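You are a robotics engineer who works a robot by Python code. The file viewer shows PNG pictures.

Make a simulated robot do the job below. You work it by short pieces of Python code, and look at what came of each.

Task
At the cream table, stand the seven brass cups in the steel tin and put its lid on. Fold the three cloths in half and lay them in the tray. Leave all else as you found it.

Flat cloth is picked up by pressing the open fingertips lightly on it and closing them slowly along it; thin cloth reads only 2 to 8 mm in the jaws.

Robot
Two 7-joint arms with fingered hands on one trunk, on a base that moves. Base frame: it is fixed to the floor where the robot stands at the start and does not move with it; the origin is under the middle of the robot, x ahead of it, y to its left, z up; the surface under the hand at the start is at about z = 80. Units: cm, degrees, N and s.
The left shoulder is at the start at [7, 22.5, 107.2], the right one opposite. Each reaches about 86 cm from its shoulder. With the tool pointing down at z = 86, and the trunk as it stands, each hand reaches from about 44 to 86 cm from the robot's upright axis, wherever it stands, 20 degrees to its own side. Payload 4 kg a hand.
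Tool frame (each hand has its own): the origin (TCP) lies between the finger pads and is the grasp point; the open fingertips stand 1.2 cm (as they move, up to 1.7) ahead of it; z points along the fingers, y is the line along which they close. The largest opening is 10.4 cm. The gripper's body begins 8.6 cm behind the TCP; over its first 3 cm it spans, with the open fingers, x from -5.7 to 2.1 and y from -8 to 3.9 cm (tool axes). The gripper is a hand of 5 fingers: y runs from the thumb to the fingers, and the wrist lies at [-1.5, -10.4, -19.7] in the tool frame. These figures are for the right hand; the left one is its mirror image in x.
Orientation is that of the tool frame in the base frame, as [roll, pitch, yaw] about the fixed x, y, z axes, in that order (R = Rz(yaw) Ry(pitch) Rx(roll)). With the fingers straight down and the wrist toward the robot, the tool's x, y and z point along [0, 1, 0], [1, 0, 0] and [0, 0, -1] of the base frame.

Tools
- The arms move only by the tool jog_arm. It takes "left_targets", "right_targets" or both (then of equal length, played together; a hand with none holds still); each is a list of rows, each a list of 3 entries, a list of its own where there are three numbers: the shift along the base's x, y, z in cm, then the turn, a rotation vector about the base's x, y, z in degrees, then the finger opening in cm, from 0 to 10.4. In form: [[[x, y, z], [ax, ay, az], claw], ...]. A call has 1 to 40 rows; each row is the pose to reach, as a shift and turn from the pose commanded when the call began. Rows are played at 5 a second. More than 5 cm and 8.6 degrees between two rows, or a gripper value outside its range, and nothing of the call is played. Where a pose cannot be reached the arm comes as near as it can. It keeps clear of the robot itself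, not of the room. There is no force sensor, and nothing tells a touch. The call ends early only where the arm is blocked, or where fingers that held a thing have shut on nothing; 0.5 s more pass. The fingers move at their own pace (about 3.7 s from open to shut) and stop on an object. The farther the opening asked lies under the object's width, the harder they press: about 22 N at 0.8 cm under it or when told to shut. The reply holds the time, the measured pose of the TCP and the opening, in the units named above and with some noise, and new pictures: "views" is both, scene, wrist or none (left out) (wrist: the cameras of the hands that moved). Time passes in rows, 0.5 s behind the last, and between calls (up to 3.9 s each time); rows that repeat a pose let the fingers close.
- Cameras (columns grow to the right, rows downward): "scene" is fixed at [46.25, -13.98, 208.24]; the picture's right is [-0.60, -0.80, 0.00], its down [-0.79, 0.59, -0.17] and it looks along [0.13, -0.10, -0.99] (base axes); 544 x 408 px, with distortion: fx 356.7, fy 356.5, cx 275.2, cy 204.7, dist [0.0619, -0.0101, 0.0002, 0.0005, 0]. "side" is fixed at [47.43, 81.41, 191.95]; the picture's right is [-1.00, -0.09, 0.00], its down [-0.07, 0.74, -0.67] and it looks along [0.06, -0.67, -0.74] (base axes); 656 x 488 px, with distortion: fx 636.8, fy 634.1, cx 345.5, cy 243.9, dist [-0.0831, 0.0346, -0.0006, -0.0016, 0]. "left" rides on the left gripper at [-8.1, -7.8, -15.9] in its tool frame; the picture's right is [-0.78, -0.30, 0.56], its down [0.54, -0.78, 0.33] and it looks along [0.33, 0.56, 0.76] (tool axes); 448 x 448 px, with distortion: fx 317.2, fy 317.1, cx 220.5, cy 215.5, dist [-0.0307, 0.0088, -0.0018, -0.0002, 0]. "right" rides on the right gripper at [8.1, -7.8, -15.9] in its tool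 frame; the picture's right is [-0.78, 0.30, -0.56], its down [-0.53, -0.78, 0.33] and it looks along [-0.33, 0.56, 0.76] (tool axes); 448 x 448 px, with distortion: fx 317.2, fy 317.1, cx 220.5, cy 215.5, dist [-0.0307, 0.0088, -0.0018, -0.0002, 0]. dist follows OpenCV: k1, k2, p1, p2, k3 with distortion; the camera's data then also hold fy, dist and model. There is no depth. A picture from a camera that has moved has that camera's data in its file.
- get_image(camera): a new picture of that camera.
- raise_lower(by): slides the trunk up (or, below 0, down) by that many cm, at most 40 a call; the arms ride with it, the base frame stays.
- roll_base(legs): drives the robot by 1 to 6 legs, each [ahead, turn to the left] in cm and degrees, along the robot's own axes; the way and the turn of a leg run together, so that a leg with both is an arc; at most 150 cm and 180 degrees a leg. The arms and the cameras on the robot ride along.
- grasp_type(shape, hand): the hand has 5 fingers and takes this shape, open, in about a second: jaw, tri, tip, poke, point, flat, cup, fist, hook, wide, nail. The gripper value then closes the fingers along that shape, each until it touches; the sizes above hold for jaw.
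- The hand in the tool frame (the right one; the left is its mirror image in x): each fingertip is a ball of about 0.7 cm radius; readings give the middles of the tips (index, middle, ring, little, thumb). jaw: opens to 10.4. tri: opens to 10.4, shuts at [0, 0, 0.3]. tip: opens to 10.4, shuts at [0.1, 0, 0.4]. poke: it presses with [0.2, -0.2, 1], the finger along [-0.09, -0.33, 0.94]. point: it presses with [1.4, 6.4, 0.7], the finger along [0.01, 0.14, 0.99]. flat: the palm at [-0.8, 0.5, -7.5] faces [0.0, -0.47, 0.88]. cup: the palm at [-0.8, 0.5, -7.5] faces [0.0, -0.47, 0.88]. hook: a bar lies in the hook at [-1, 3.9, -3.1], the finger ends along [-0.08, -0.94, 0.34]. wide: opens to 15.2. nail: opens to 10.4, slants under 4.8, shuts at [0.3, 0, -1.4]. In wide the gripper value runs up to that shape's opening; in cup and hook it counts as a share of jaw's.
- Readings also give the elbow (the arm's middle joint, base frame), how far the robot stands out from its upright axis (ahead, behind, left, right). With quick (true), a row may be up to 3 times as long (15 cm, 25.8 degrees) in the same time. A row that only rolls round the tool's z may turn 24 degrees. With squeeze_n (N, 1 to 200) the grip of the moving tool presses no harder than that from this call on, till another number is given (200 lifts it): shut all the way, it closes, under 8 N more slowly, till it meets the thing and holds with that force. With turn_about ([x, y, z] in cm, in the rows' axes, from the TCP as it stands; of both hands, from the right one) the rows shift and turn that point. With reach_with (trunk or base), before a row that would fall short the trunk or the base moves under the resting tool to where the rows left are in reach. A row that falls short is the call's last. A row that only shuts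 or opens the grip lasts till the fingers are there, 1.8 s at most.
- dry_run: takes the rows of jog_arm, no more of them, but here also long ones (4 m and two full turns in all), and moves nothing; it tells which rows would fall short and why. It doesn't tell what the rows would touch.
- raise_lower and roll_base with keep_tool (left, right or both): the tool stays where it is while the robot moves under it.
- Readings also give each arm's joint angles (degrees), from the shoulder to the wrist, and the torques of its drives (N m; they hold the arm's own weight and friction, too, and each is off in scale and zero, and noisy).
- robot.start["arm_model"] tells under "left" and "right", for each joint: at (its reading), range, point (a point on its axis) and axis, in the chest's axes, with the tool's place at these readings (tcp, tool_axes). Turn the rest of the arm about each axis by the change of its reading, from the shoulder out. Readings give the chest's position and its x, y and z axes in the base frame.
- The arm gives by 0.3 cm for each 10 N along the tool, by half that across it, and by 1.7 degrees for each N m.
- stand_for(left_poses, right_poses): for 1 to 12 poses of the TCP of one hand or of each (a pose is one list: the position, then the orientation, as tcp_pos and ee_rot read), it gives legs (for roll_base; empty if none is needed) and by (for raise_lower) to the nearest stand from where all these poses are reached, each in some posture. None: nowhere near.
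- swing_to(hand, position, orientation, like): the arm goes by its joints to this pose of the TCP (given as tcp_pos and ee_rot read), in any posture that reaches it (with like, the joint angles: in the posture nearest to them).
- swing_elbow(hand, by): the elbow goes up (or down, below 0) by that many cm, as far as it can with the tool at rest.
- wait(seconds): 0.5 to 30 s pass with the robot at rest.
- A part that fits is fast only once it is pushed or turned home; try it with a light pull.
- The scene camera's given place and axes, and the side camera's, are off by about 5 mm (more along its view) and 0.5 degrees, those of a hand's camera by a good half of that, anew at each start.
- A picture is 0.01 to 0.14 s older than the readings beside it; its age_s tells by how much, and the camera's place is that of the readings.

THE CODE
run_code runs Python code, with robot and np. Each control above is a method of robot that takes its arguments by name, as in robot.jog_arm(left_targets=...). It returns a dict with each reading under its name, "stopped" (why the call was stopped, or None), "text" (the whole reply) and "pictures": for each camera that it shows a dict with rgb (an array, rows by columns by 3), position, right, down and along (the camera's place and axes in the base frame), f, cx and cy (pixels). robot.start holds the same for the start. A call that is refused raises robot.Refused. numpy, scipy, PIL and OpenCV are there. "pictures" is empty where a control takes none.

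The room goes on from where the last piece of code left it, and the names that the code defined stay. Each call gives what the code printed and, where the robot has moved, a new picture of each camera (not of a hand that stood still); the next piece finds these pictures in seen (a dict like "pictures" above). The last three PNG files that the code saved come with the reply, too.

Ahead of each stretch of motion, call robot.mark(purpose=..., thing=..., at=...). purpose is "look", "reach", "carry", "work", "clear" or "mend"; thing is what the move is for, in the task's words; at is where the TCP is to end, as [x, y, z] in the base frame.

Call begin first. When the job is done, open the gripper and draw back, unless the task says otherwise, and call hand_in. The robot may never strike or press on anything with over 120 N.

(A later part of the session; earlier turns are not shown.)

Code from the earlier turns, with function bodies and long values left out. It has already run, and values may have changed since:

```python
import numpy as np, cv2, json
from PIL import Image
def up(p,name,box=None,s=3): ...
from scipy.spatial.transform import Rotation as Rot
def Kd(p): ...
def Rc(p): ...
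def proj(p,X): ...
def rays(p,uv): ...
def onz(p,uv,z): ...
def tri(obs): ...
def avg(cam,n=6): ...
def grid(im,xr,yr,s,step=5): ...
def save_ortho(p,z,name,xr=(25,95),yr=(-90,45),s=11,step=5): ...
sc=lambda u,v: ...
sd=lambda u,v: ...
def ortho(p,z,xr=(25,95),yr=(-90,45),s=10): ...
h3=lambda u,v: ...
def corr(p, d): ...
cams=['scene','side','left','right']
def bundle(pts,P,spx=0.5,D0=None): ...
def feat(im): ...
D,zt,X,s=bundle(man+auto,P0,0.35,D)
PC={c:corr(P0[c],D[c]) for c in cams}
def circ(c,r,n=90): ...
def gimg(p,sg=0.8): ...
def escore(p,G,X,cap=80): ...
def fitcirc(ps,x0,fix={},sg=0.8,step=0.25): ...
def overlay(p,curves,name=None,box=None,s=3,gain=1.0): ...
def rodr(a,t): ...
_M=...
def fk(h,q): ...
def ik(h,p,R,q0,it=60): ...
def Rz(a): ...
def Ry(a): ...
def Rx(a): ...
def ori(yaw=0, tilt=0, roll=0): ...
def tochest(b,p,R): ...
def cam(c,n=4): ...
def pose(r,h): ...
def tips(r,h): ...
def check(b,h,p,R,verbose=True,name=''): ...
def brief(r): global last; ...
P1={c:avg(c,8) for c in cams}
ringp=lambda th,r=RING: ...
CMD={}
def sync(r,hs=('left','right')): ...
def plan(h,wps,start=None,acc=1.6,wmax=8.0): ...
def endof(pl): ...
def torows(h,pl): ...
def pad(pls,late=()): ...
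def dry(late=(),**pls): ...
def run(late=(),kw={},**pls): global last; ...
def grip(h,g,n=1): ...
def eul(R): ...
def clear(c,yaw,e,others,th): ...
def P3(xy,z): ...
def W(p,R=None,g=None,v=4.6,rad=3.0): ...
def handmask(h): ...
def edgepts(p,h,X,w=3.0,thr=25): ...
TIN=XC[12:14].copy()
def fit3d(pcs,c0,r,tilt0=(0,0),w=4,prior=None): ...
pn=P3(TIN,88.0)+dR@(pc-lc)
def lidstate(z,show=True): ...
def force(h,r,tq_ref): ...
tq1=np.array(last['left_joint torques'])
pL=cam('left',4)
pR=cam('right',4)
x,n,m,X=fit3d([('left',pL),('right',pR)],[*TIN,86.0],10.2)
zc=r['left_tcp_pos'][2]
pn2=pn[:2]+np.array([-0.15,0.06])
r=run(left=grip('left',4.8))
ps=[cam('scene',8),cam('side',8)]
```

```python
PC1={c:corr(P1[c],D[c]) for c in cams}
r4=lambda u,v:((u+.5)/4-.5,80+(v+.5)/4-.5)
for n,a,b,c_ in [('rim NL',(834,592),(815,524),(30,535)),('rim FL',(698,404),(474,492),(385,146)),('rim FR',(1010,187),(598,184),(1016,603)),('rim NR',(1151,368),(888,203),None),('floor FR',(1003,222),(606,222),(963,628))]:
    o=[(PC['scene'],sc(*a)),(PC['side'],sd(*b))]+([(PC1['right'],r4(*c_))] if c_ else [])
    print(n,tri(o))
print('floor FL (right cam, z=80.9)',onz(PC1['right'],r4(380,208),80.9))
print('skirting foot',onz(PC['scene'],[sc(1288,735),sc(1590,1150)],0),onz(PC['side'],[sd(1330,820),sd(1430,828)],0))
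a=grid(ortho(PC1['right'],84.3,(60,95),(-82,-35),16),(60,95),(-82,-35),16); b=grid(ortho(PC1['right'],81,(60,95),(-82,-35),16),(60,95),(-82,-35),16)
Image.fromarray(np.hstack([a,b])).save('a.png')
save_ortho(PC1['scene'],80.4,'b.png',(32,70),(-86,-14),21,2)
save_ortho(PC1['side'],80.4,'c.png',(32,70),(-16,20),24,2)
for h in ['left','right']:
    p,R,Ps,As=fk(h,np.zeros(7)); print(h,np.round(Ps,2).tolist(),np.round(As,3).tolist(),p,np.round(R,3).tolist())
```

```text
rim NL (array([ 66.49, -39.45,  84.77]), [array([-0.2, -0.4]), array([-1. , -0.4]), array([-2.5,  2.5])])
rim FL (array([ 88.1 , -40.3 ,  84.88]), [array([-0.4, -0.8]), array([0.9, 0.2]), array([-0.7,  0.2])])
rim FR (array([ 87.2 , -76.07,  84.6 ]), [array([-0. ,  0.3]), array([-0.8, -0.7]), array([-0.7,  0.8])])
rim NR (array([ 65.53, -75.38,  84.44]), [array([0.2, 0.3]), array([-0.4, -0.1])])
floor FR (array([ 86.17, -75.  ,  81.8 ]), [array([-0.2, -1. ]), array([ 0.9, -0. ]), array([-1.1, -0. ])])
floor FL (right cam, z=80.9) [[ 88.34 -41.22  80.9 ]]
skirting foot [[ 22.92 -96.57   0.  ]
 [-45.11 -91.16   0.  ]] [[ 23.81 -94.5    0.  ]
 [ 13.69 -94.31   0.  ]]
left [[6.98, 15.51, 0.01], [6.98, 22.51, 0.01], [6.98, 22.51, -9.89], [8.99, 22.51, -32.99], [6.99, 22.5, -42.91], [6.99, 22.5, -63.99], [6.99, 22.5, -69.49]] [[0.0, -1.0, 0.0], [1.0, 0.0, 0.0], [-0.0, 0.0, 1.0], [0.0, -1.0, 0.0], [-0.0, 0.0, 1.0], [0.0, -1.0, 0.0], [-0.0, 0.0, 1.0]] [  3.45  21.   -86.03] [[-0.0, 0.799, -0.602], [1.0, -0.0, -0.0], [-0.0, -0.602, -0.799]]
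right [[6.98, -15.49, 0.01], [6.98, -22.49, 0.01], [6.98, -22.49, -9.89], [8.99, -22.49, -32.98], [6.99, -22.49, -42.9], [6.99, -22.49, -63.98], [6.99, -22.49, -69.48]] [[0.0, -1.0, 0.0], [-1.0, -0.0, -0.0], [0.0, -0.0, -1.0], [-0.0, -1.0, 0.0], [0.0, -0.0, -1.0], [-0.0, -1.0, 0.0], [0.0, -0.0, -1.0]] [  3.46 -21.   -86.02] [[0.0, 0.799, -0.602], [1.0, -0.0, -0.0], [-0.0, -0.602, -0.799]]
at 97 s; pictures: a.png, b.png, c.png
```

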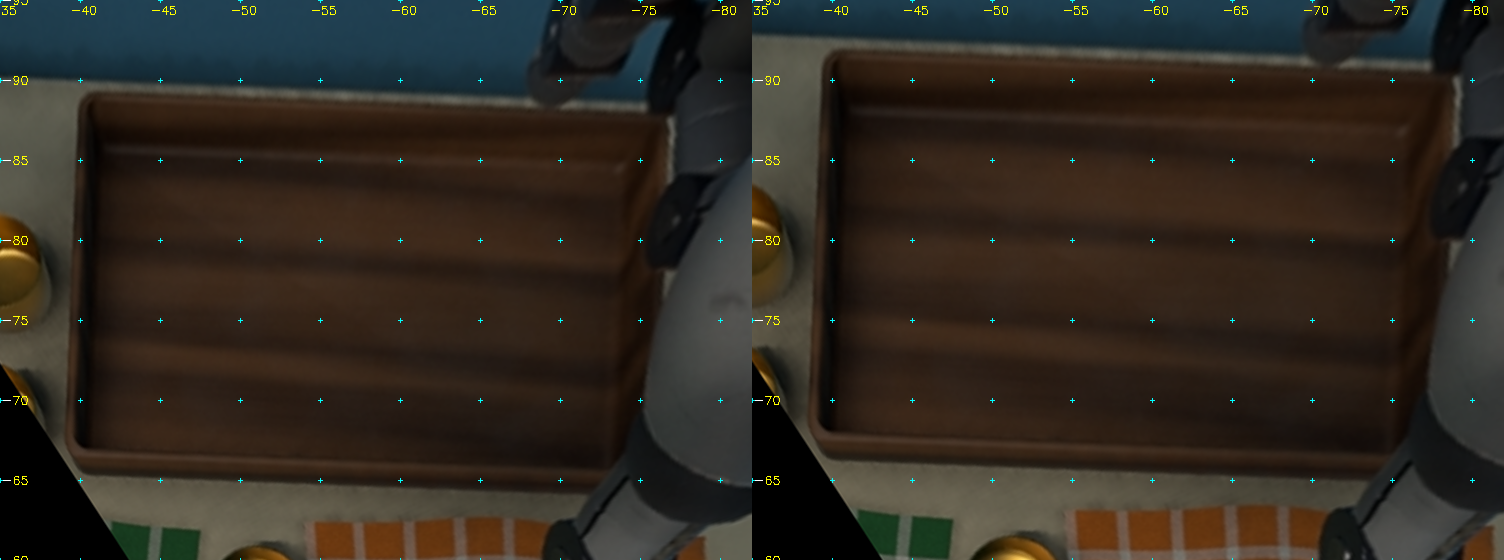

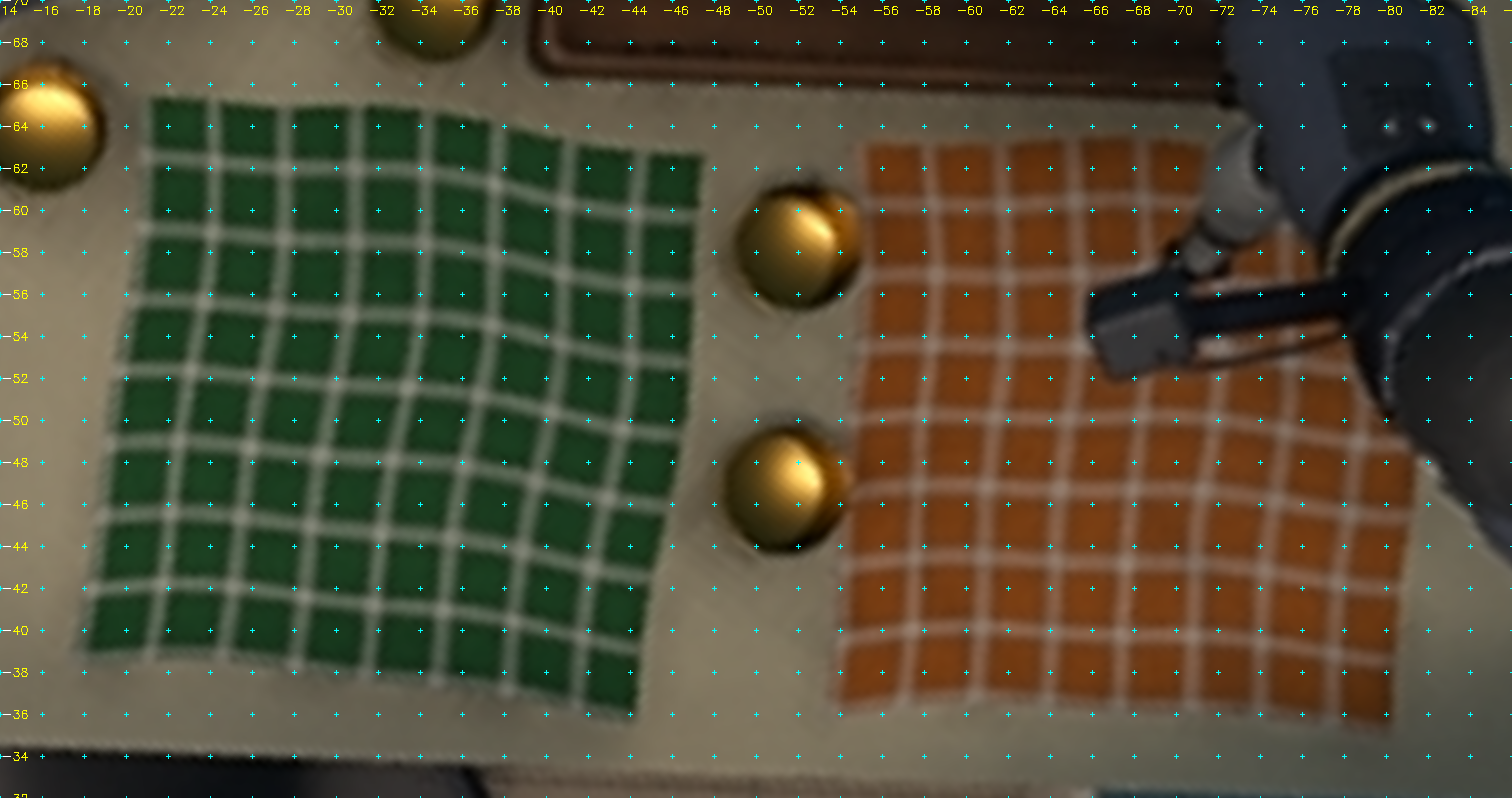

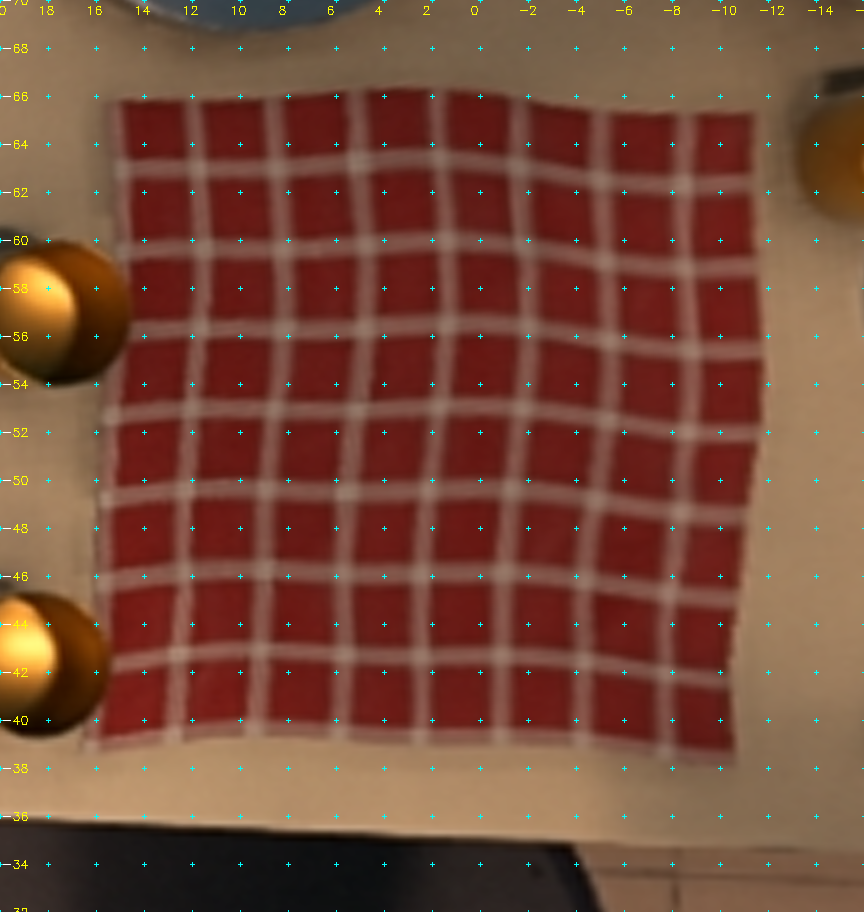

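```python
import warnings; warnings.filterwarnings('ignore')
Z={h:fk(h,np.zeros(7)) for h in ['left','right']}
q4s=np.linspace(8,144,300)
def sw0(q4):
    E=np.array([2.0,0,-33.0]); return E+rodr(np.array([0,-1.,0]),np.radians(q4))@(np.array([0,0,-64.0])-E)
dS=np.array([np.linalg.norm(sw0(a)) for a in q4s])
PH=np.radians(np.arange(0,360,4))
def aik(h,p,R):
    """all swivels; returns best margin, q, elbow (chest frame)"""
    p0,R0_,Ps,As=Z[h]; S_=Ps[1]; Wt=p+R@R0_.T@(Ps[5]-p0); v=Wt-S_; d=np.linalg.norm(v)
    if d>dS[0] or d<dS[-1]: return -10-abs(d-np.clip(d,dS[-1],dS[0])),None,None,d
    q4=np.interp(-d,-dS,q4s); a=sw0(q4)
    Ra=Rot.align_vectors([v/d],[a/np.linalg.norm(a)])[0]
    Ru=Rot.from_rotvec(PH[:,None]*(v/d))*Ra
    s=1 if h=='left' else -1
    e=Ru.as_euler('YXZ',degrees=True); qa=np.c_[-e[:,0],s*e[:,1],s*e[:,2]]
    qb=np.c_[qa[:,0]+180,180-qa[:,1],qa[:,2]+180]; qb=(qb+180)%360-180
    Rw=(Ru*Rot.from_rotvec([0,-np.radians(q4),0])).inv()*Rot.from_matrix(R@R0_.T)
    w=Rw.as_euler('ZYZ',degrees=True); qw=np.c_[s*w[:,0],-w[:,1],s*w[:,2]]
    Q=np.vstack([np.c_[qa,np.full(len(PH),q4),qw],np.c_[qb,np.full(len(PH),q4),qw]])
    rg=_M[h]['rng']; mg=np.minimum(Q-rg[:,0],rg[:,1]-Q); mg[:,3]=np.minimum(rg[3,1]-q4,(q4-8)*0.5)
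    El=S_+Ru.apply([2,0,-33.]);El=np.vstack([El,El])
    m=mg.min(1); m[(El[:,2]>8)|(Q[:,2]>0)]=-20
    k=m.argmax(); return m[k],Q[k],El[k],d
q=np.array(last['left_joint angles']);p,R,_,_=fk('left',q); o=aik('left',p,R); print(o,fk('left',o[1])[0]-p)
q=np.array(last['right_joint angles']);p,R,_,_=fk('right',q); o=aik('right',p,R); print(o,fk('right',o[1])[0]-p)
CL={'green':(np.array([52.0,-22.1]),np.array([49.2,-43.9])),'orange':(np.array([49.85,-57.3]),np.array([48.6,-79.0])),'red':(np.array([52.55,12.9]),np.array([51.7,-9.0]))}
def cyaw(k):
    d=CL[k][0]-CL[k][1]; return np.degrees(np.arctan2(-d[0],d[1]))
TRAY=np.array([76.85,-57.9]);TYAW=-1.7;TOE=7
def pair(c,yaw,z,tilt=0,half=10.9):
    u=Rz(yaw)[:2,1]
    return {'left':(P3(c+u*half,z),Rz(yaw)@Ry(-tilt)@ori(-TOE)),'right':(P3(c-u*half,z),Rz(yaw)@Ry(-tilt)@ori(TOE))}
def pickposes(k): return [pair((CL[k][0]+CL[k][1])/2,cyaw(k),z,t_) for z,t_ in [(81.2,0),(89,5),(97,20)]]
def traypt(x): return TRAY+Rz(TYAW)[:2,0]*(x-TRAY[0])
layB=[pair(traypt(85),TYAW,97,30),pair(traypt(85),TYAW,93,30),pair(traypt(72),TYAW,83.5,15)]
layA=[pair(traypt(66),TYAW,95,15),pair(traypt(84),TYAW,83.5,0)]
def score(b,poses,verbose=False):
    m=99
    for ps in poses:
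        for h,(p,R) in ps.items():
            a=aik(h,*tochest(b,p,R)); m=min(m,a[0])
            if a[2] is not None and h=='right':
                ey=b[1]+(Rz(b[2])@a[2])[1]; m=min(m,(ey+86)*2+10)
            if verbose: print('   ',h,round(a[0]),None if a[1] is None else np.round(a[1]),round(a[3]))
    return m
def arc(b,L,th):
    ch=L if abs(th)<1e-6 else L*np.sin(np.radians(th/2))/np.radians(th/2)
    return (b[0]+ch*np.cos(np.radians(b[2]+th/2)),b[1]+ch*np.sin(np.radians(b[2]+th/2)),b[2]+th,b[3])
for dz in [11,18,24]:
    b0=(15.66,-23.1,-0.5,dz); print('trunk',dz,'green here',round(score(b0,pickposes('green'))))
    for nm,ps in [('green',pickposes('green')),('orange',pickposes('orange')),('red',pickposes('red')),('layB',layB),('layA',layA)]:
        res=[]
        for L in [-8,0,6,12,18]:
            sc_=[(score(arc(b0,L,th),ps),th) for th in range(-60,41,10)]
            res.append((L,round(max(sc_)[0]),max(sc_)[1]))
        print('  ',nm,res)
```

```text
(np.float64(38.29229117649248), array([ 49.5 ,  16.71, -46.74,  84.58,  32.75, -73.76,  19.95]), array([ 32.22,  30.6 , -19.75]), np.float64(50.051841789227296)) [0.01 0.   0.  ]
(np.float64(9.012608049072327), array([ 115.33,   67.9 , -133.05,  134.99,   51.77,  -42.  ,   52.8 ]), array([ 20.01, -52.51,   4.67]), np.float64(28.254041219891167)) [ 0.01 -0.    0.01]
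trunk 11 green here -22
   green [(-8, -11, -10), (0, -18, -10), (6, -19, 40), (12, -15, 40), (18, -13, 40)]
   orange [(-8, 16, -40), (0, 7, -40), (6, 3, -40), (12, -1, -40), (18, -3, -60)]
   red [(-8, 15, 10), (0, 7, 30), (6, 4, 30), (12, 0, 40), (18, -3, -20)]
   layB [(-8, -11, -10), (0, 23, -20), (6, 26, -30), (12, 22, -40), (18, 17, -40)]
   layA [(-8, -18, -10), (0, -11, -10), (6, 20, -20), (12, 17, -20), (18, 9, -20)]
trunk 18 green here -17
   green [(-8, 4, -10), (0, -14, -10), (6, -15, 40), (12, -11, 40), (18, -3, 30)]
   orange [(-8, 17, -40), (0, 16, -50), (6, 10, -50), (12, 5, -60), (18, 3, -60)]
   red [(-8, 19, 20), (0, 14, 30), (6, 9, 30), (12, 6, 40), (18, 8, -20)]
   layB [(-8, -13, -10), (0, 19, -20), (6, 27, -20), (12, 27, -40), (18, 20, -40)]
   layA [(-8, -19, -10), (0, -13, -10), (6, 13, -20), (12, 18, -30), (18, 13, -40)]
trunk 24 green here -12
   green [(-8, 11, -10), (0, 1, -10), (6, -10, 40), (12, 0, 30), (18, 3, 30)]
   orange [(-8, 12, -30), (0, 15, -50), (6, 11, -60), (12, 8, -60), (18, 7, -60)]
   red [(-8, 22, 30), (0, 21, 30), (6, 15, 30), (12, 12, 40), (18, 11, -20)]
   layB [(-8, -15, -10), (0, 11, -20), (6, 25, -20), (12, 27, -30), (18, 24, -40)]
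   layA [(-8, -21, -10), (0, -15, -10), (6, -11, -20), (12, 17, -20), (18, 16, -40)]
at 97 s; pictures: none, as the robot has not moved
```

```python
def pickposes(k): return [pair((CL[k][0]+CL[k][1])/2,cyaw(k),z,t_) for z,t_ in [(81.2,0),(89,0),(96.5,5)]]
def base(r): 
    return (r['chest position'][0],r['chest position'][1],float(np.degrees(np.arctan2(r['chest axes'][0][1],r['chest axes'][0][0]))),r['chest position'][2]-107.2)
def bestarcs(b0,ps,Ls,ths):
    out=[]
    for L in Ls:
        m,th=max((score(arc(b0,L,th),ps),th) for th in ths); out.append((L,th,round(m)))
    return out
b0=base(last);print(b0)
for dz in [b0[3],17]:
    b=(b0[0],b0[1],b0[2],dz)
    print(dz,'green',bestarcs(b,pickposes('green'),[-6,-9,-12,-15,-18],range(-25,11,5)))
    g=arc(b,-12,-10)
    print('  layA',bestarcs(g,layA,[14,17,20,23],range(-30,1,5)),'layB',bestarcs(g,layB,[11,14,17,20],range(-30,1,5)))
    T=arc(g,18,-12);print('  T',T)
    print('  orange',bestarcs(T,pickposes('orange'),[-6,-10,-14,-18,-22],range(-35,11,5)))
    print('  red',bestarcs(T,pickposes('red'),[-6,-10,-14,-18,-22],range(20,71,5)))
```

```text
(15.65, -23.11, -0.4583564580004315, 10.799999999999997)
10.799999999999997 green [(-6, -10, 2), (-9, -10, 8), (-12, -10, 14), (-15, -10, 20), (-18, -10, 26)]
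  layA [(14, -5, 16), (17, -5, 17), (20, -5, 16), (23, -5, 15)] layB [(11, -5, 24), (14, -15, 25), (17, -20, 23), (20, -30, 23)]
  T (np.float64(20.95050182771324), np.float64(-27.06039637392947), -22.45835645800043, 10.799999999999997)
  orange [(-6, -15, 17), (-10, -15, 21), (-14, -20, 23), (-18, -15, 19), (-22, -10, 14)]
  red [(-6, 40, 15), (-10, 40, 20), (-14, 35, 25), (-18, 40, 30), (-22, 40, 32)]
17 green [(-6, -10, 5), (-9, -10, 11), (-12, -10, 16), (-15, -10, 22), (-18, -10, 28)]
  layA [(14, -5, 8), (17, -5, 18), (20, -5, 16), (23, -5, 15)] layB [(11, -5, 21), (14, -10, 25), (17, -15, 24), (20, -25, 23)]
  T (np.float64(20.95050182771324), np.float64(-27.06039637392947), -22.45835645800043, 17)
  orange [(-6, -25, 24), (-10, -20, 24), (-14, -15, 22), (-18, -10, 16), (-22, -5, 5)]
  red [(-6, 50, 23), (-10, 45, 25), (-14, 45, 28), (-18, 40, 31), (-22, 40, 33)]
at 97 s; pictures: none, as the robot has not moved
```

```python
def rel(bfrom,bto,p,R):
    pc,Rc_=tochest(bto,p,R); Rb=Rz(bfrom[2])
    return Rb@pc+np.array([bfrom[0],bfrom[1],107.2+bfrom[3]]),Rb@Rc_
def clothpair(k,z,tilt=0):
    d=CL[k][0]-CL[k][1]; return pair((CL[k][0]+CL[k][1])/2,cyaw(k),z,tilt,np.linalg.norm(d)/2)
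b0=base(last); bg=arc(b0,-12,-10)
hv={h:rel(b0,bg,*v) for h,v in clothpair('green',89.5).items()}; print({h:v[0] for h,v in hv.items()})
pl=plan('left',[W(P3(CMD['left']['p'],93.5),v=3,rad=2.5),W(P3(hv['left'][0],93),hv['left'][1],4.4,v=4,rad=3),W(hv['left'][0],v=2)])
pr=plan('right',[W(*hv['right'],v=1.5)],wmax=4)
d=dry(left=pl,right=pr,late=('right',))
assert 'every row is in reach' in d['text']
robot.mark(purpose='reach',thing='green cloth',at=[52.0,-22.1,81.2])
r=run(left=pl,right=pr,late=('right',))
r=robot.grasp_type(shape='tri',hand='right')
r=robot.roll_base(legs=[[-12,-10]]); brief(r); sync(r); CMD['right']['g']=10.4
print(base(r),bg)
```

```text
{'left': array([ 63.22, -14.85,  89.5 ]), 'right': array([ 64.25, -36.81,  89.5 ])}
dry: every row is in reach
left fingertips at the last pose, as now bent (base frame): [[66.2, -15.9, 89.1], [66.3, -14.1, 89.1], [62.7, -12.2, 95.0], [62.7, -11.1, 95.7], [59.8, -14.5, 89.2]]
right fingertips at the last pose, as now bent (base frame): [[68.1, -36.1, 89.1], [64.1, -37.7, 94.2], [64.0, -39.4, 95.0], [64.1, -40.5, 95.7], [60.3, -37.4, 89.2]]
t 101.0 rows 16 left at [ 63.21 -14.79  89.48] err [-0.01  0.06 -0.02] [0.11 0.19 0.02] gap 4.42 q [ 49.  34. -63. 124.  27. -95.  66.] elbz 100.3
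t 101.0 rows 16 right at [ 64.32 -36.77  89.51] err [0.07 0.04 0.01] [0.2  0.03 0.02] gap 6.62 q [ 69.  49. -84. 124.  39. -75.  69.] elbz 110.0
t 103.9 stopped None chest [3.81, -21.99, 118.12] hd -10.4
  left [52.07, -22.02, 89.44] [-179.8, -0.1, 75.8] gap 4.42 q [49.3, 33.9, -63.2, 124.0, 27.1, -95.5, 66.1] elb [39.4, 11.6, 100.3]
  right [49.29, -43.86, 89.46] [180.0, -0.2, 89.9] gap 9.65 q [68.9, 49.0, -83.8, 124.4, 38.8, -74.5, 69.5] elb [23.6, -72.5, 110.0]
(3.81, -21.99, -10.36377954260304, 10.920000000000002) (np.float64(3.719568862828339), np.float64(-21.9699811656297), -10.45835645800043, 10.799999999999997)
at 104 s; pictures: scene, right, left, side
```

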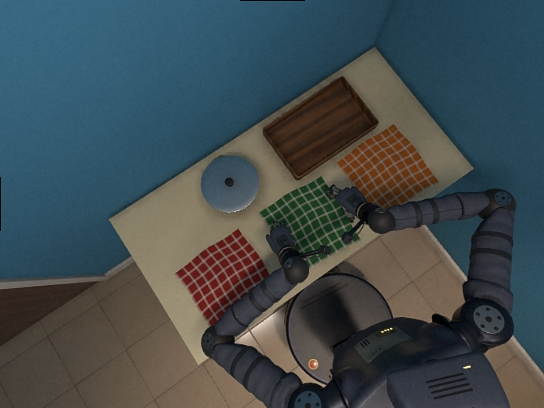

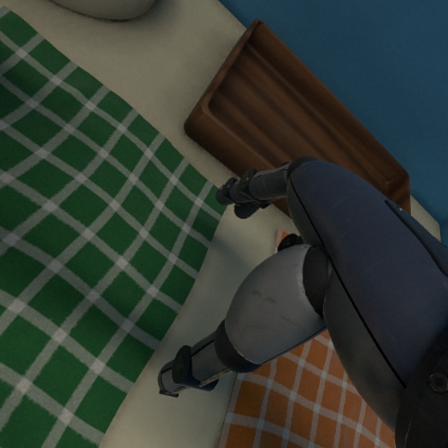

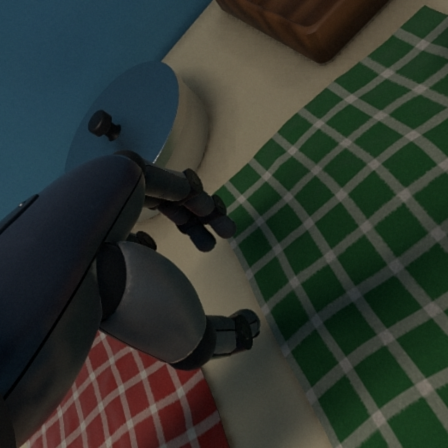

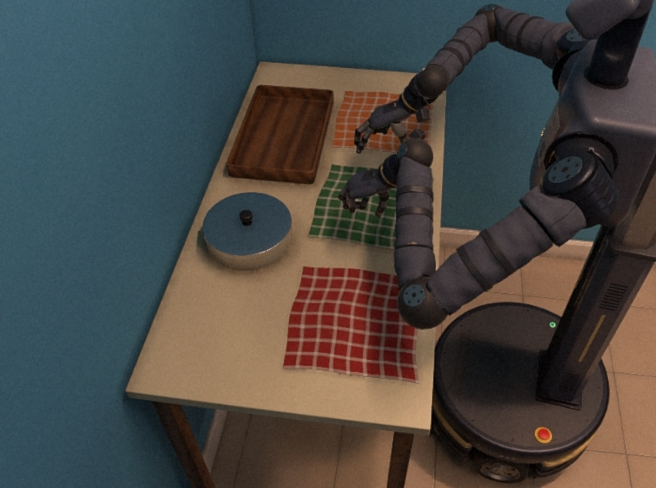

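```python
CMD['right']['g']=6.0
ZC=81.15
tp=clothpair('green',ZC,1.2)
pls={h:plan(h,[W(P3(tp[h][0],83),tp[h][1],4.4,v=1.0,rad=.3),W(tp[h][0],v=0.6)]) for h in tp}
tqs={h:np.array(last[h+'_joint torques']) for h in tp}
r=run(**pls)
for h in tp: print(h,force(h,r,tqs[h]),r[h+'_fingertips'],tips(r,h)[[0,1,4]])
def both(name='a.png',gain=1.8,curves=[]):
    pL=cam('left',3);pR=cam('right',3)
    Image.fromarray(np.hstack([overlay(pL,curves,None,None,2,gain),overlay(pR,curves,None,None,2,gain)])).save(name); return pL,pR
both();
```

```text
t 108.4 rows 10 left at [ 51.94 -22.09  81.3 ] err [-0.06  0.01  0.15] [-0.14  0.03  0.12] gap 4.42 q [ 41.  35. -68. 118.  16. -84.  68.] elbz 97.3
t 108.4 rows 10 right at [ 49.12 -43.91  81.3 ] err [-0.08 -0.01  0.15] [0.15 0.09 0.22] gap 4.37 q [ 60.  47. -89. 118.  26. -67.  73.] elbz 106.3
left [-2.77  0.09 -0.74] [[-0.85, 2.94, 0.32], [0.8, 2.91, 0.42], [2.53, -0.73, -5.47], [3.54, -0.83, -6.28], [0.01, -3.02, 0.35]] [[ 54.59 -23.64  81.04]
 [ 54.97 -22.03  80.94]
 [ 49.02 -21.34  80.89]]
right [-3.2  -0.45  0.27] [[0.95, 2.89, 0.38], [-0.83, 2.91, 0.42], [-2.52, -0.71, -5.57], [-3.74, -0.87, -6.25], [0.04, -3.01, 0.33]] [[ 52.02 -42.97  80.98]
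 [ 52.04 -44.75  80.94]
 [ 46.12 -43.86  80.91]]
at 108 s; pictures: scene, right, left, side, a.png
```

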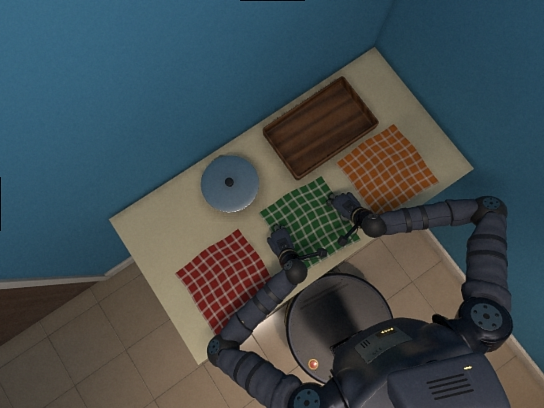

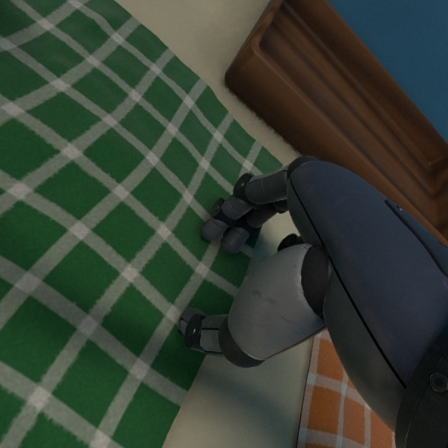

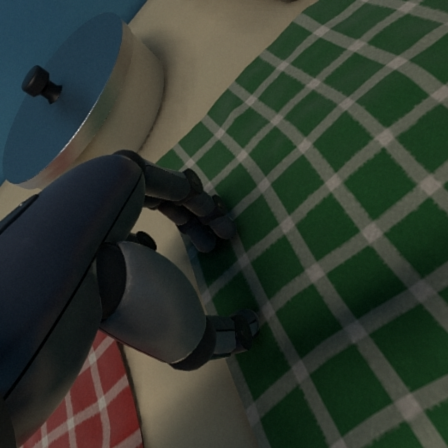

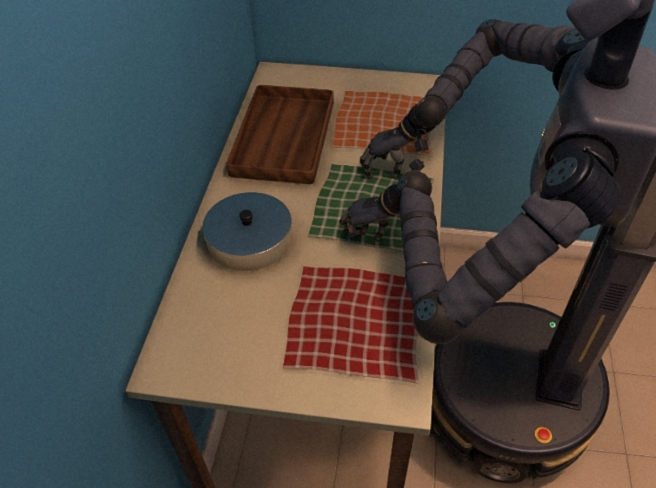

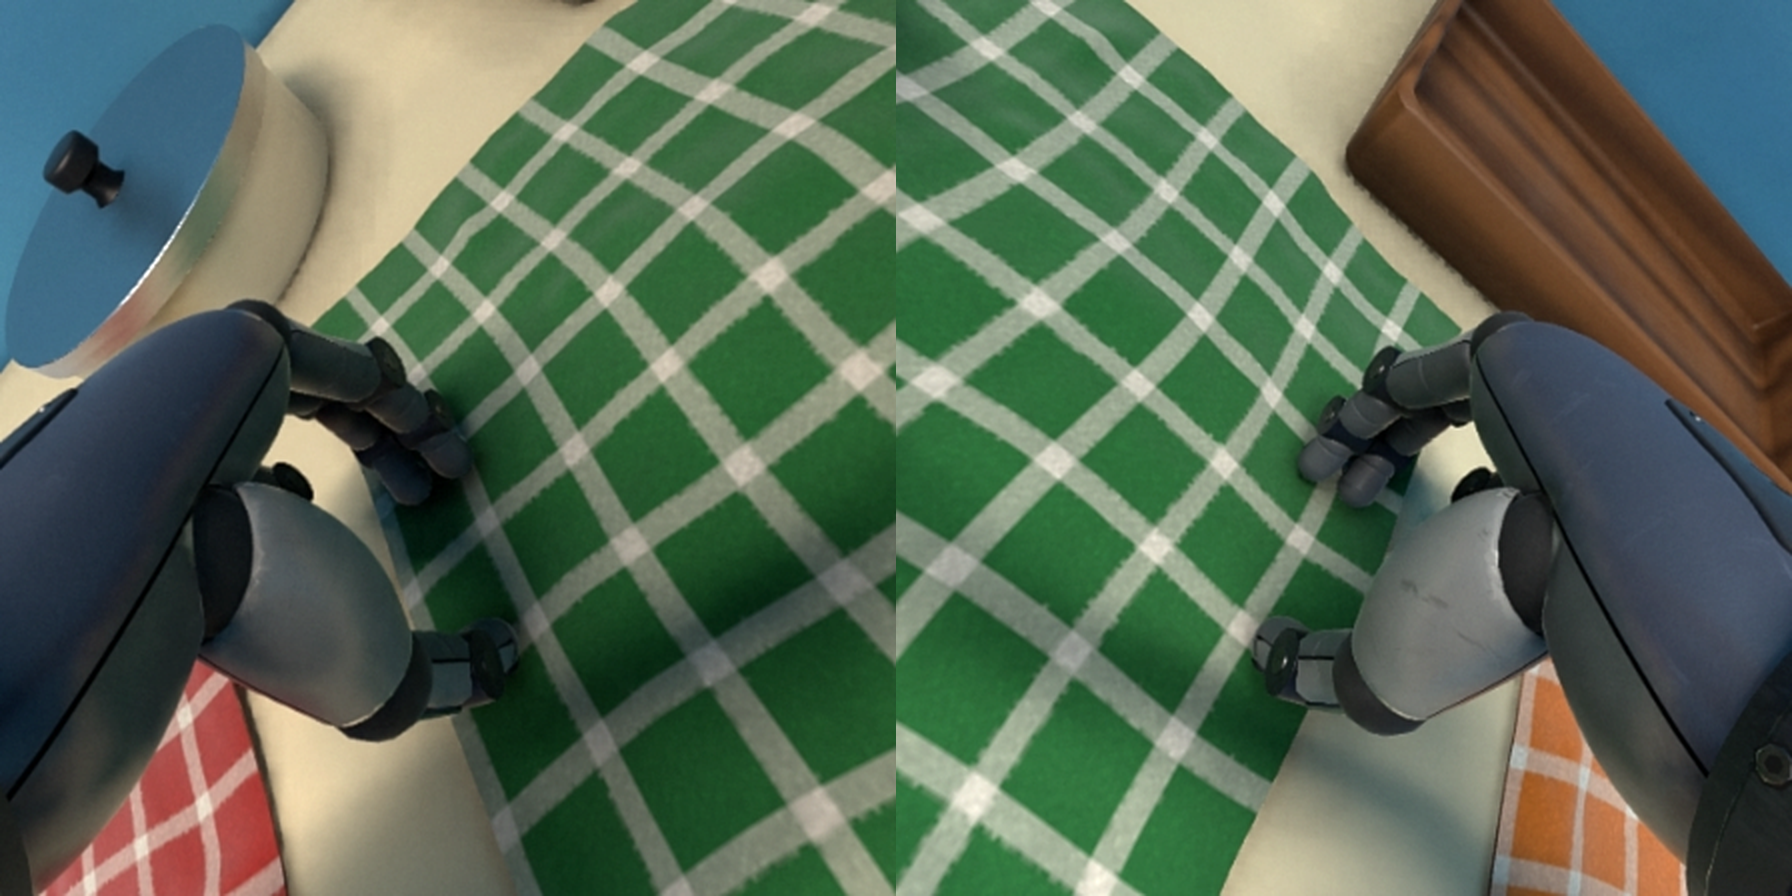

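```python
robot.mark(purpose='work',thing='green cloth',at=[52.0,-22.1,80.9])
def closing(h,z,g0=4.4,n=10):
    p=P3(CMD[h]['p'],z);R=CMD[h]['R']
    return [(p,R,g0)]+[(p,R,float(g)) for g in np.linspace(g0,0,n+1)[1:]]
tqs={h:np.array(last[h+'_joint torques']) for h in tp}
r=run(left=closing('left',80.9),right=closing('right',80.9),kw=dict(squeeze_n=15))
for h in tp: print(h,force(h,r,tqs[h]),r[h+'_fingertips'])
both();
```

```text
t 111.8 rows 11 left at [ 51.77 -22.15  81.24] err [-0.23 -0.05  0.34] [-0.19  0.25  0.02] gap 2.15 q [ 41.  34. -68. 118.  16. -84.  68.] elbz 97.2
t 111.8 rows 11 right at [ 49.36 -43.88  81.35] err [0.16 0.02 0.45] [ 0.15 -0.21  0.12] gap 2.89 q [ 60.  47. -89. 118.  25. -67.  73.] elbz 106.2
STOPPED stopped in row 5 (right hand): the held thing left the tool; the commanded pose is now the measured one
time: 111.8
left_tcp_pos: [51.77, -22.15, 81.24]
left_ee_rot: [179.0, 0.1, 75.7]
left_finger_gap: 2.15
left_shape: tri
left_fingertips: [[-0.77, 1.73, 0.29], [0.87, 1.9, 0.32], [2.53, -0.55, -6.21], [3.64, -0.67, -6.82], [-0.05, -1.49, 0.19]]
left_joint angles: [40.7, 34.5, -68.3, 118.3, 15.6, -84.4, 67.7]
left_joint torques: [9.39, 2.84, 5.64, 3.22, -1.29, 0.04, -0.11]
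left_elbow: [36.4, 12.4, 97.2]
right_tcp_pos: [49.36, -43.88, 81.35]
right_ee_rot: [178.6, 0.0, 89.8]
right_finger_gap: 2.89
right_shape: tri
right_fingertips: [[0.88, 2.08, 0.48], [-0.89, 2.05, 0.35], [-2.52, -0.69, -5.46], [-3.74, -0.87, -6.25], [-0.04, -2.41, 0.31]]
right_joint angles: [60.0, 47.3, -88.6, 118.3, 25.2, -66.7, 73.2]
right_joint torques: [11.75, 0.76, 4.57, 2.98, -0.09, 0.0, 0.03]
right_elbow: [22.8, -71.6, 106.2]
left joints allow a turn about the tool's z of: [240.0, -40.0]
right joints allow a turn about the tool's z of: [110.0, -50.0]
trunk travel left (down, up): [-67.6, 26.4]
robot x, y, heading: [3.54, -22.04, -10.4]
stands out: [55.0, 27.0, 47.0, 52.0]
chest position: [3.71, -21.97, 118.11]
chest axes: [[0.9837, -0.1799, 0.0001], [0.1799, 0.9837, -0.0002], [0.0, 0.0002, 1.0]]
stopped in row 5 (right hand): the held thing left the tool; the commanded pose is now the measured one
Traceback (most recent call last):
  File "code47", line 7, in <module>
    r=run(left=closing('left',80.9),right=closing('right',80.9),kw=dict(squeeze_n=15))
  File "code12", line 61, in run
    print('STOPPED',r['stopped']); print(r['text']); sync(r,list(pls)); raise RuntimeError('stopped')
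                                                                        ^^^^^^^^^^^^^^^^^^^^^^^^^^^^^
RuntimeError: stopped
at 112 s; pictures: scene, right, left, side
```

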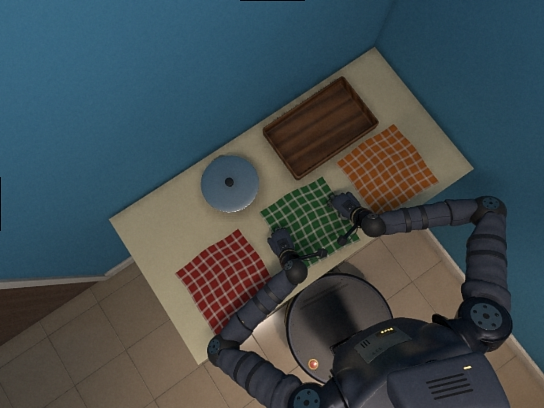

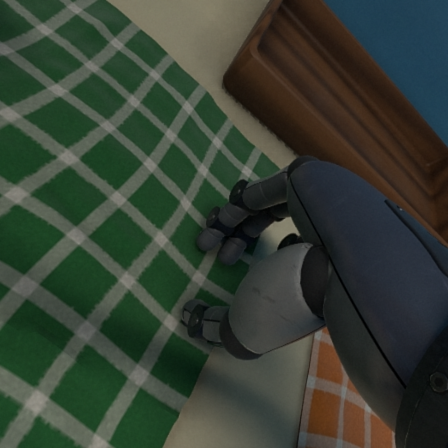

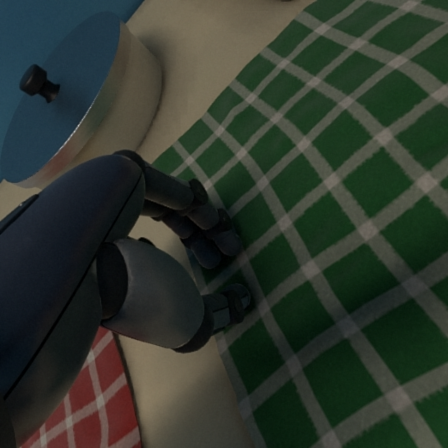

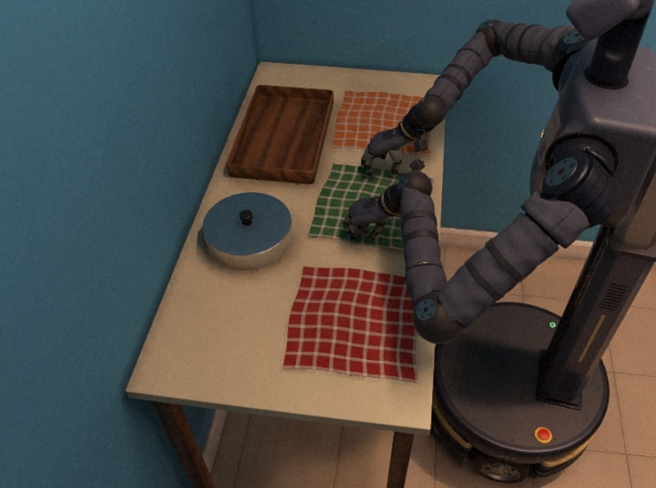

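```python
pL=cam('left',5);pR=cam('right',5)
a=overlay(pL,[],None,(130,170,330,400),4,2.6);b=overlay(pR,[],None,(110,170,310,400),4,2.2)
Image.fromarray(np.hstack([a,b])).save('a.png')
pS=cam('side',5); overlay(pS,[],'b.png',(300,130,450,270),8,1.8)
a=grid(ortho(pL,80.4,(40,66),(-36,-16),30),(40,66),(-36,-16),30,2);b=grid(ortho(pR,80.4,(40,66),(-50,-30),30),(40,66),(-50,-30),30,2)
Image.fromarray((np.hstack([a,b])*1.8).clip(0,255).astype(np.uint8)).save('c.png')
```

```text
at 112 s; pictures: a.png, b.png, c.png
```

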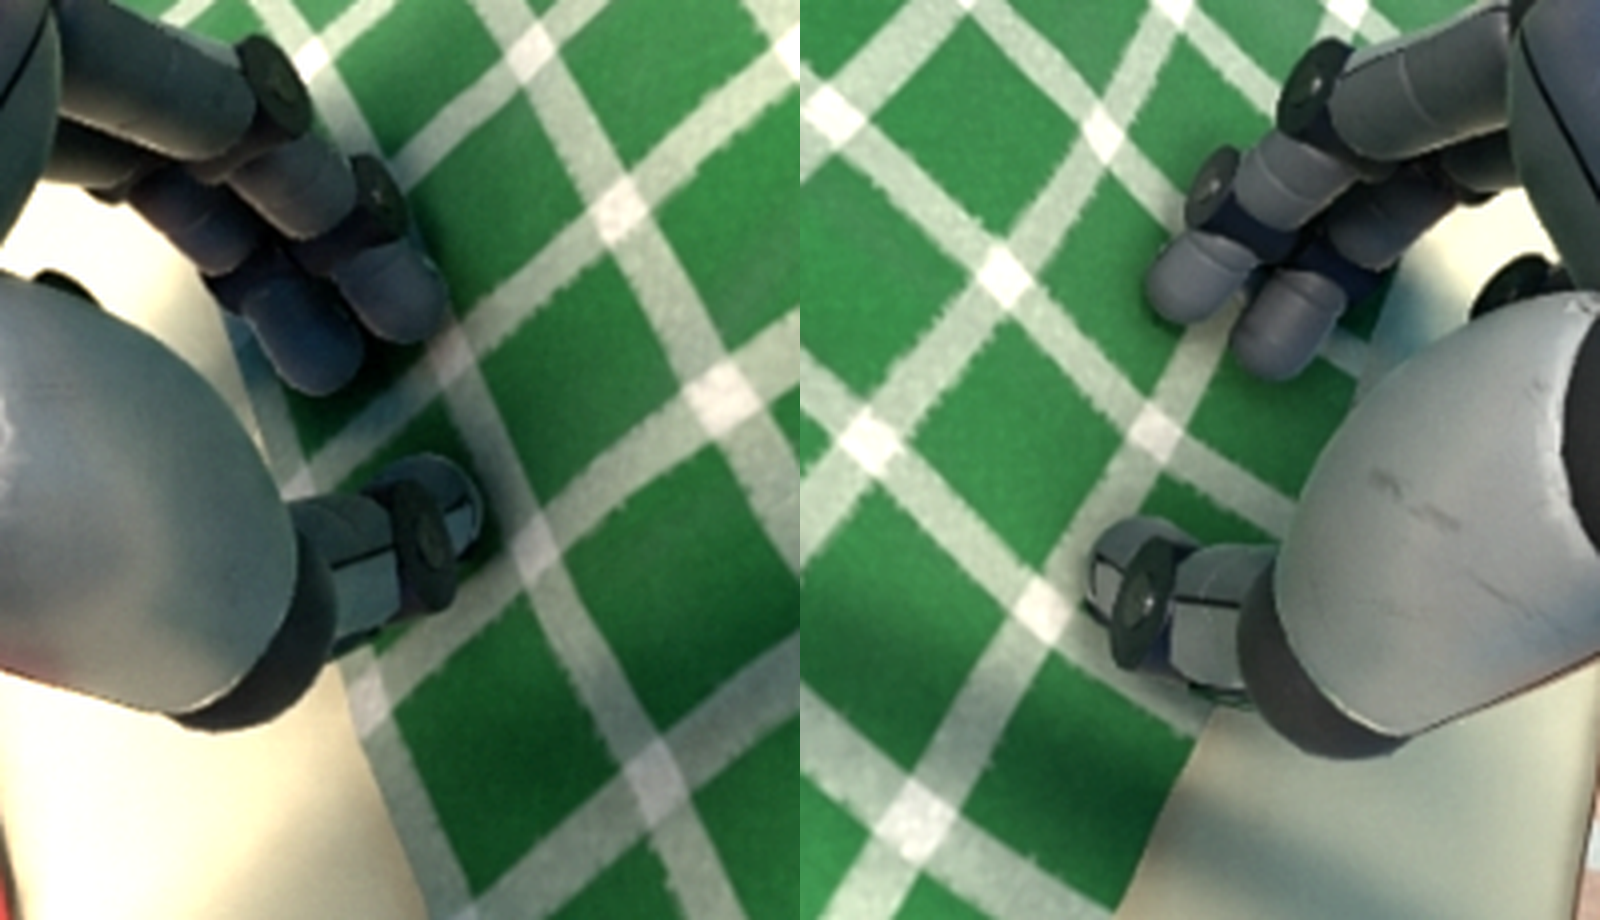

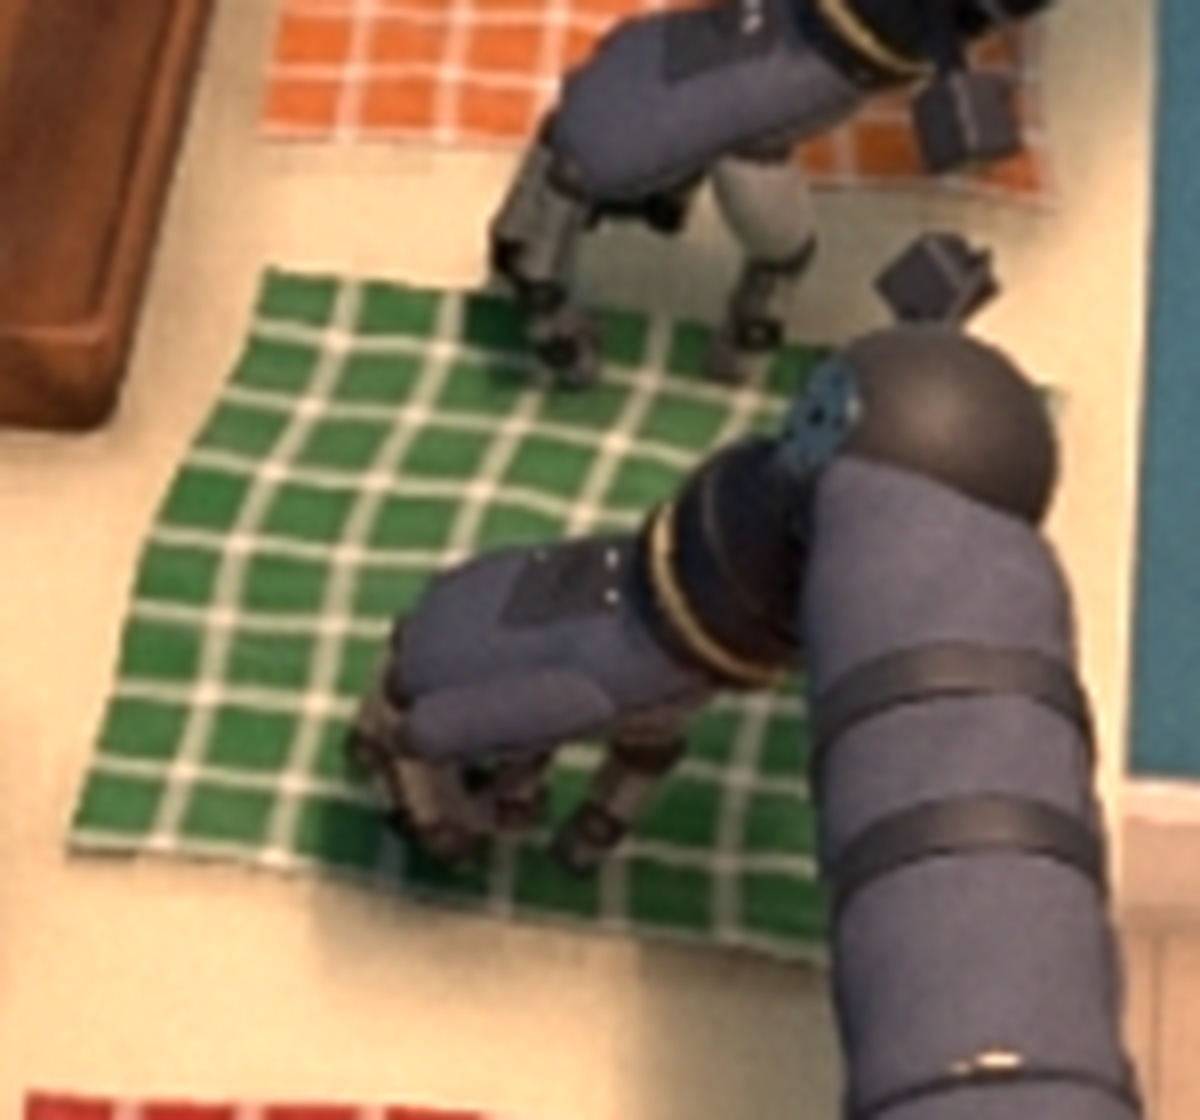

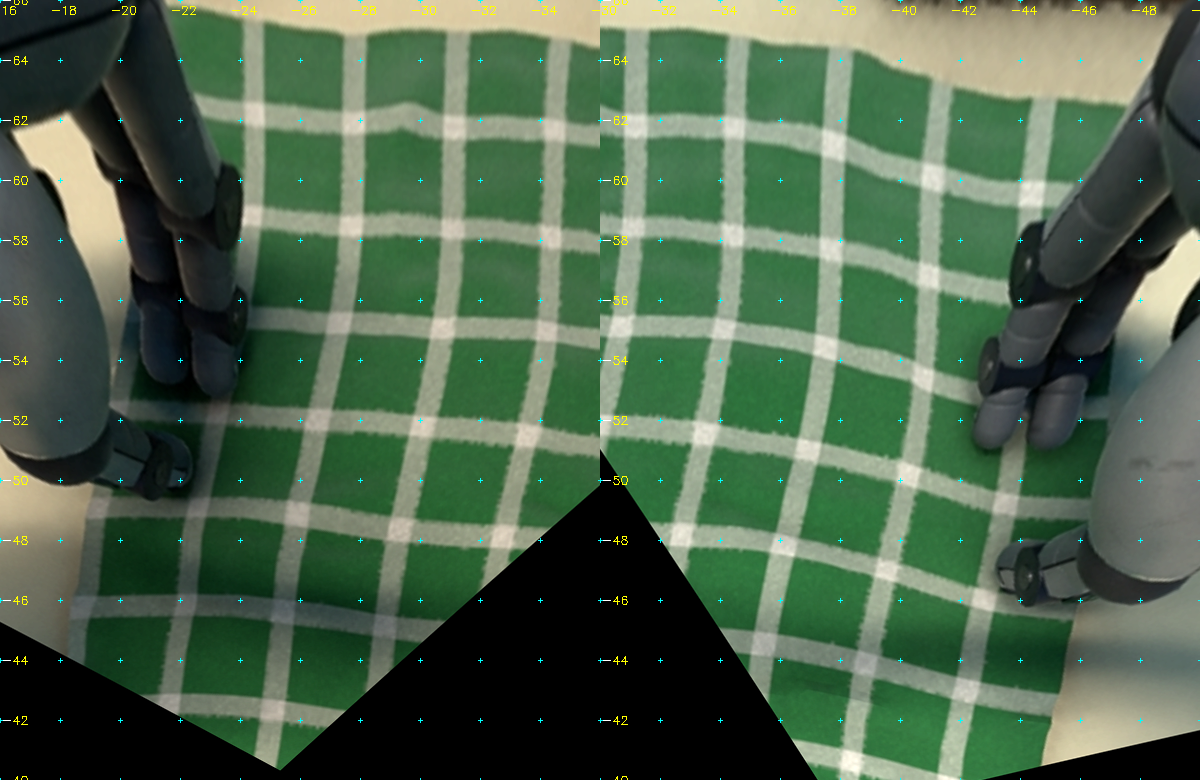

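```python
robot.mark(purpose='mend',thing='green cloth',at=[52.0,-22.1,81.05])
CMD['left']['g']=2.15;CMD['right']['g']=2.9
ZC=81.05
tp=clothpair('green',ZC,0.6)
pls={}
for h in tp:
    p,R=tp[h]; g0=CMD[h]['g']
    zs=[81.9,82.2]+[82.3]*10+[82.1,81.7,81.35,ZC]
    gs=[g0]+list(np.minimum(10.4,g0+0.7*np.arange(1,16)))
    pls[h]=[(P3(p,z),R,float(g)) for z,g in zip(zs,gs)]
r=run(**pls)
for h in tp: print(h,r[h+'_fingertips'],tips(r,h)[[0,1,4],2])
robot.mark(purpose='work',thing='green cloth',at=[52.0,-22.1,81.05])
def closing(h,g0,g1,step=0.35):
    n=max(1,int(round((g0-g1)/step)))
    return [(CMD[h]['p'],CMD[h]['R'],float(g)) for g in np.linspace(g0,g1,n+1)[1:]]
r=run(left=closing('left',10.4,7.2),right=closing('right',10.4,7.2),kw=dict(squeeze_n=20))
for h in tp: print(h,r[h+'_fingertips'],tips(r,h)[[0,1,4],2])
both();
```

```text
t 118.0 rows 16 left at [ 52.06 -22.12  81.13] err [ 0.06 -0.02  0.08] [-0.05 -0.3   0.02] gap 9.58 q [ 41.  34. -68. 118.  16. -84.  67.] elbz 97.2
t 118.0 rows 16 right at [ 49.12 -43.89  81.15] err [-0.08  0.01  0.1 ] [-0.03 -0.3   0.02] gap 9.82 q [ 60.  47. -88. 118.  25. -67.  73.] elbz 106.1
left [[-0.91, 5.92, 0.34], [0.91, 5.92, 0.29], [2.5, -0.72, -5.66], [3.61, -0.79, -6.21], [0.02, -5.91, 0.13]] [80.88 80.93 80.91]
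right [[0.95, 5.76, 0.26], [-0.93, 5.96, 0.44], [-2.52, -0.69, -5.46], [-3.74, -0.87, -6.25], [-0.04, -6.03, 0.08]] [80.98 80.81 80.98]
t 122.0 rows 9 left at [ 51.85 -22.1   81.24] err [-0.15  0.    0.19] [ 0.07  0.18 -0.08] gap 6.36 q [ 41.  34. -68. 118.  16. -84.  67.] elbz 97.2
t 122.0 rows 9 right at [ 48.89 -43.79  81.27] err [-0.31  0.11  0.22] [0.07 0.3  0.12] gap 5.6 q [ 60.  47. -88. 118.  26. -67.  72.] elbz 106.2
left [[-0.79, 3.86, 0.41], [0.81, 3.95, 0.39], [2.45, -0.78, -5.95], [3.67, -0.68, -6.53], [0.0, -3.9, 0.25]] [80.86 80.88 80.96]
right [[0.9, 3.47, 0.4], [-0.89, 3.31, 0.4], [-2.4, -0.71, -6.08], [-3.62, -0.7, -6.58], [-0.01, -3.57, 0.32]] [80.89 80.89 80.93]
at 122 s; pictures: scene, right, left, side, a.png
```

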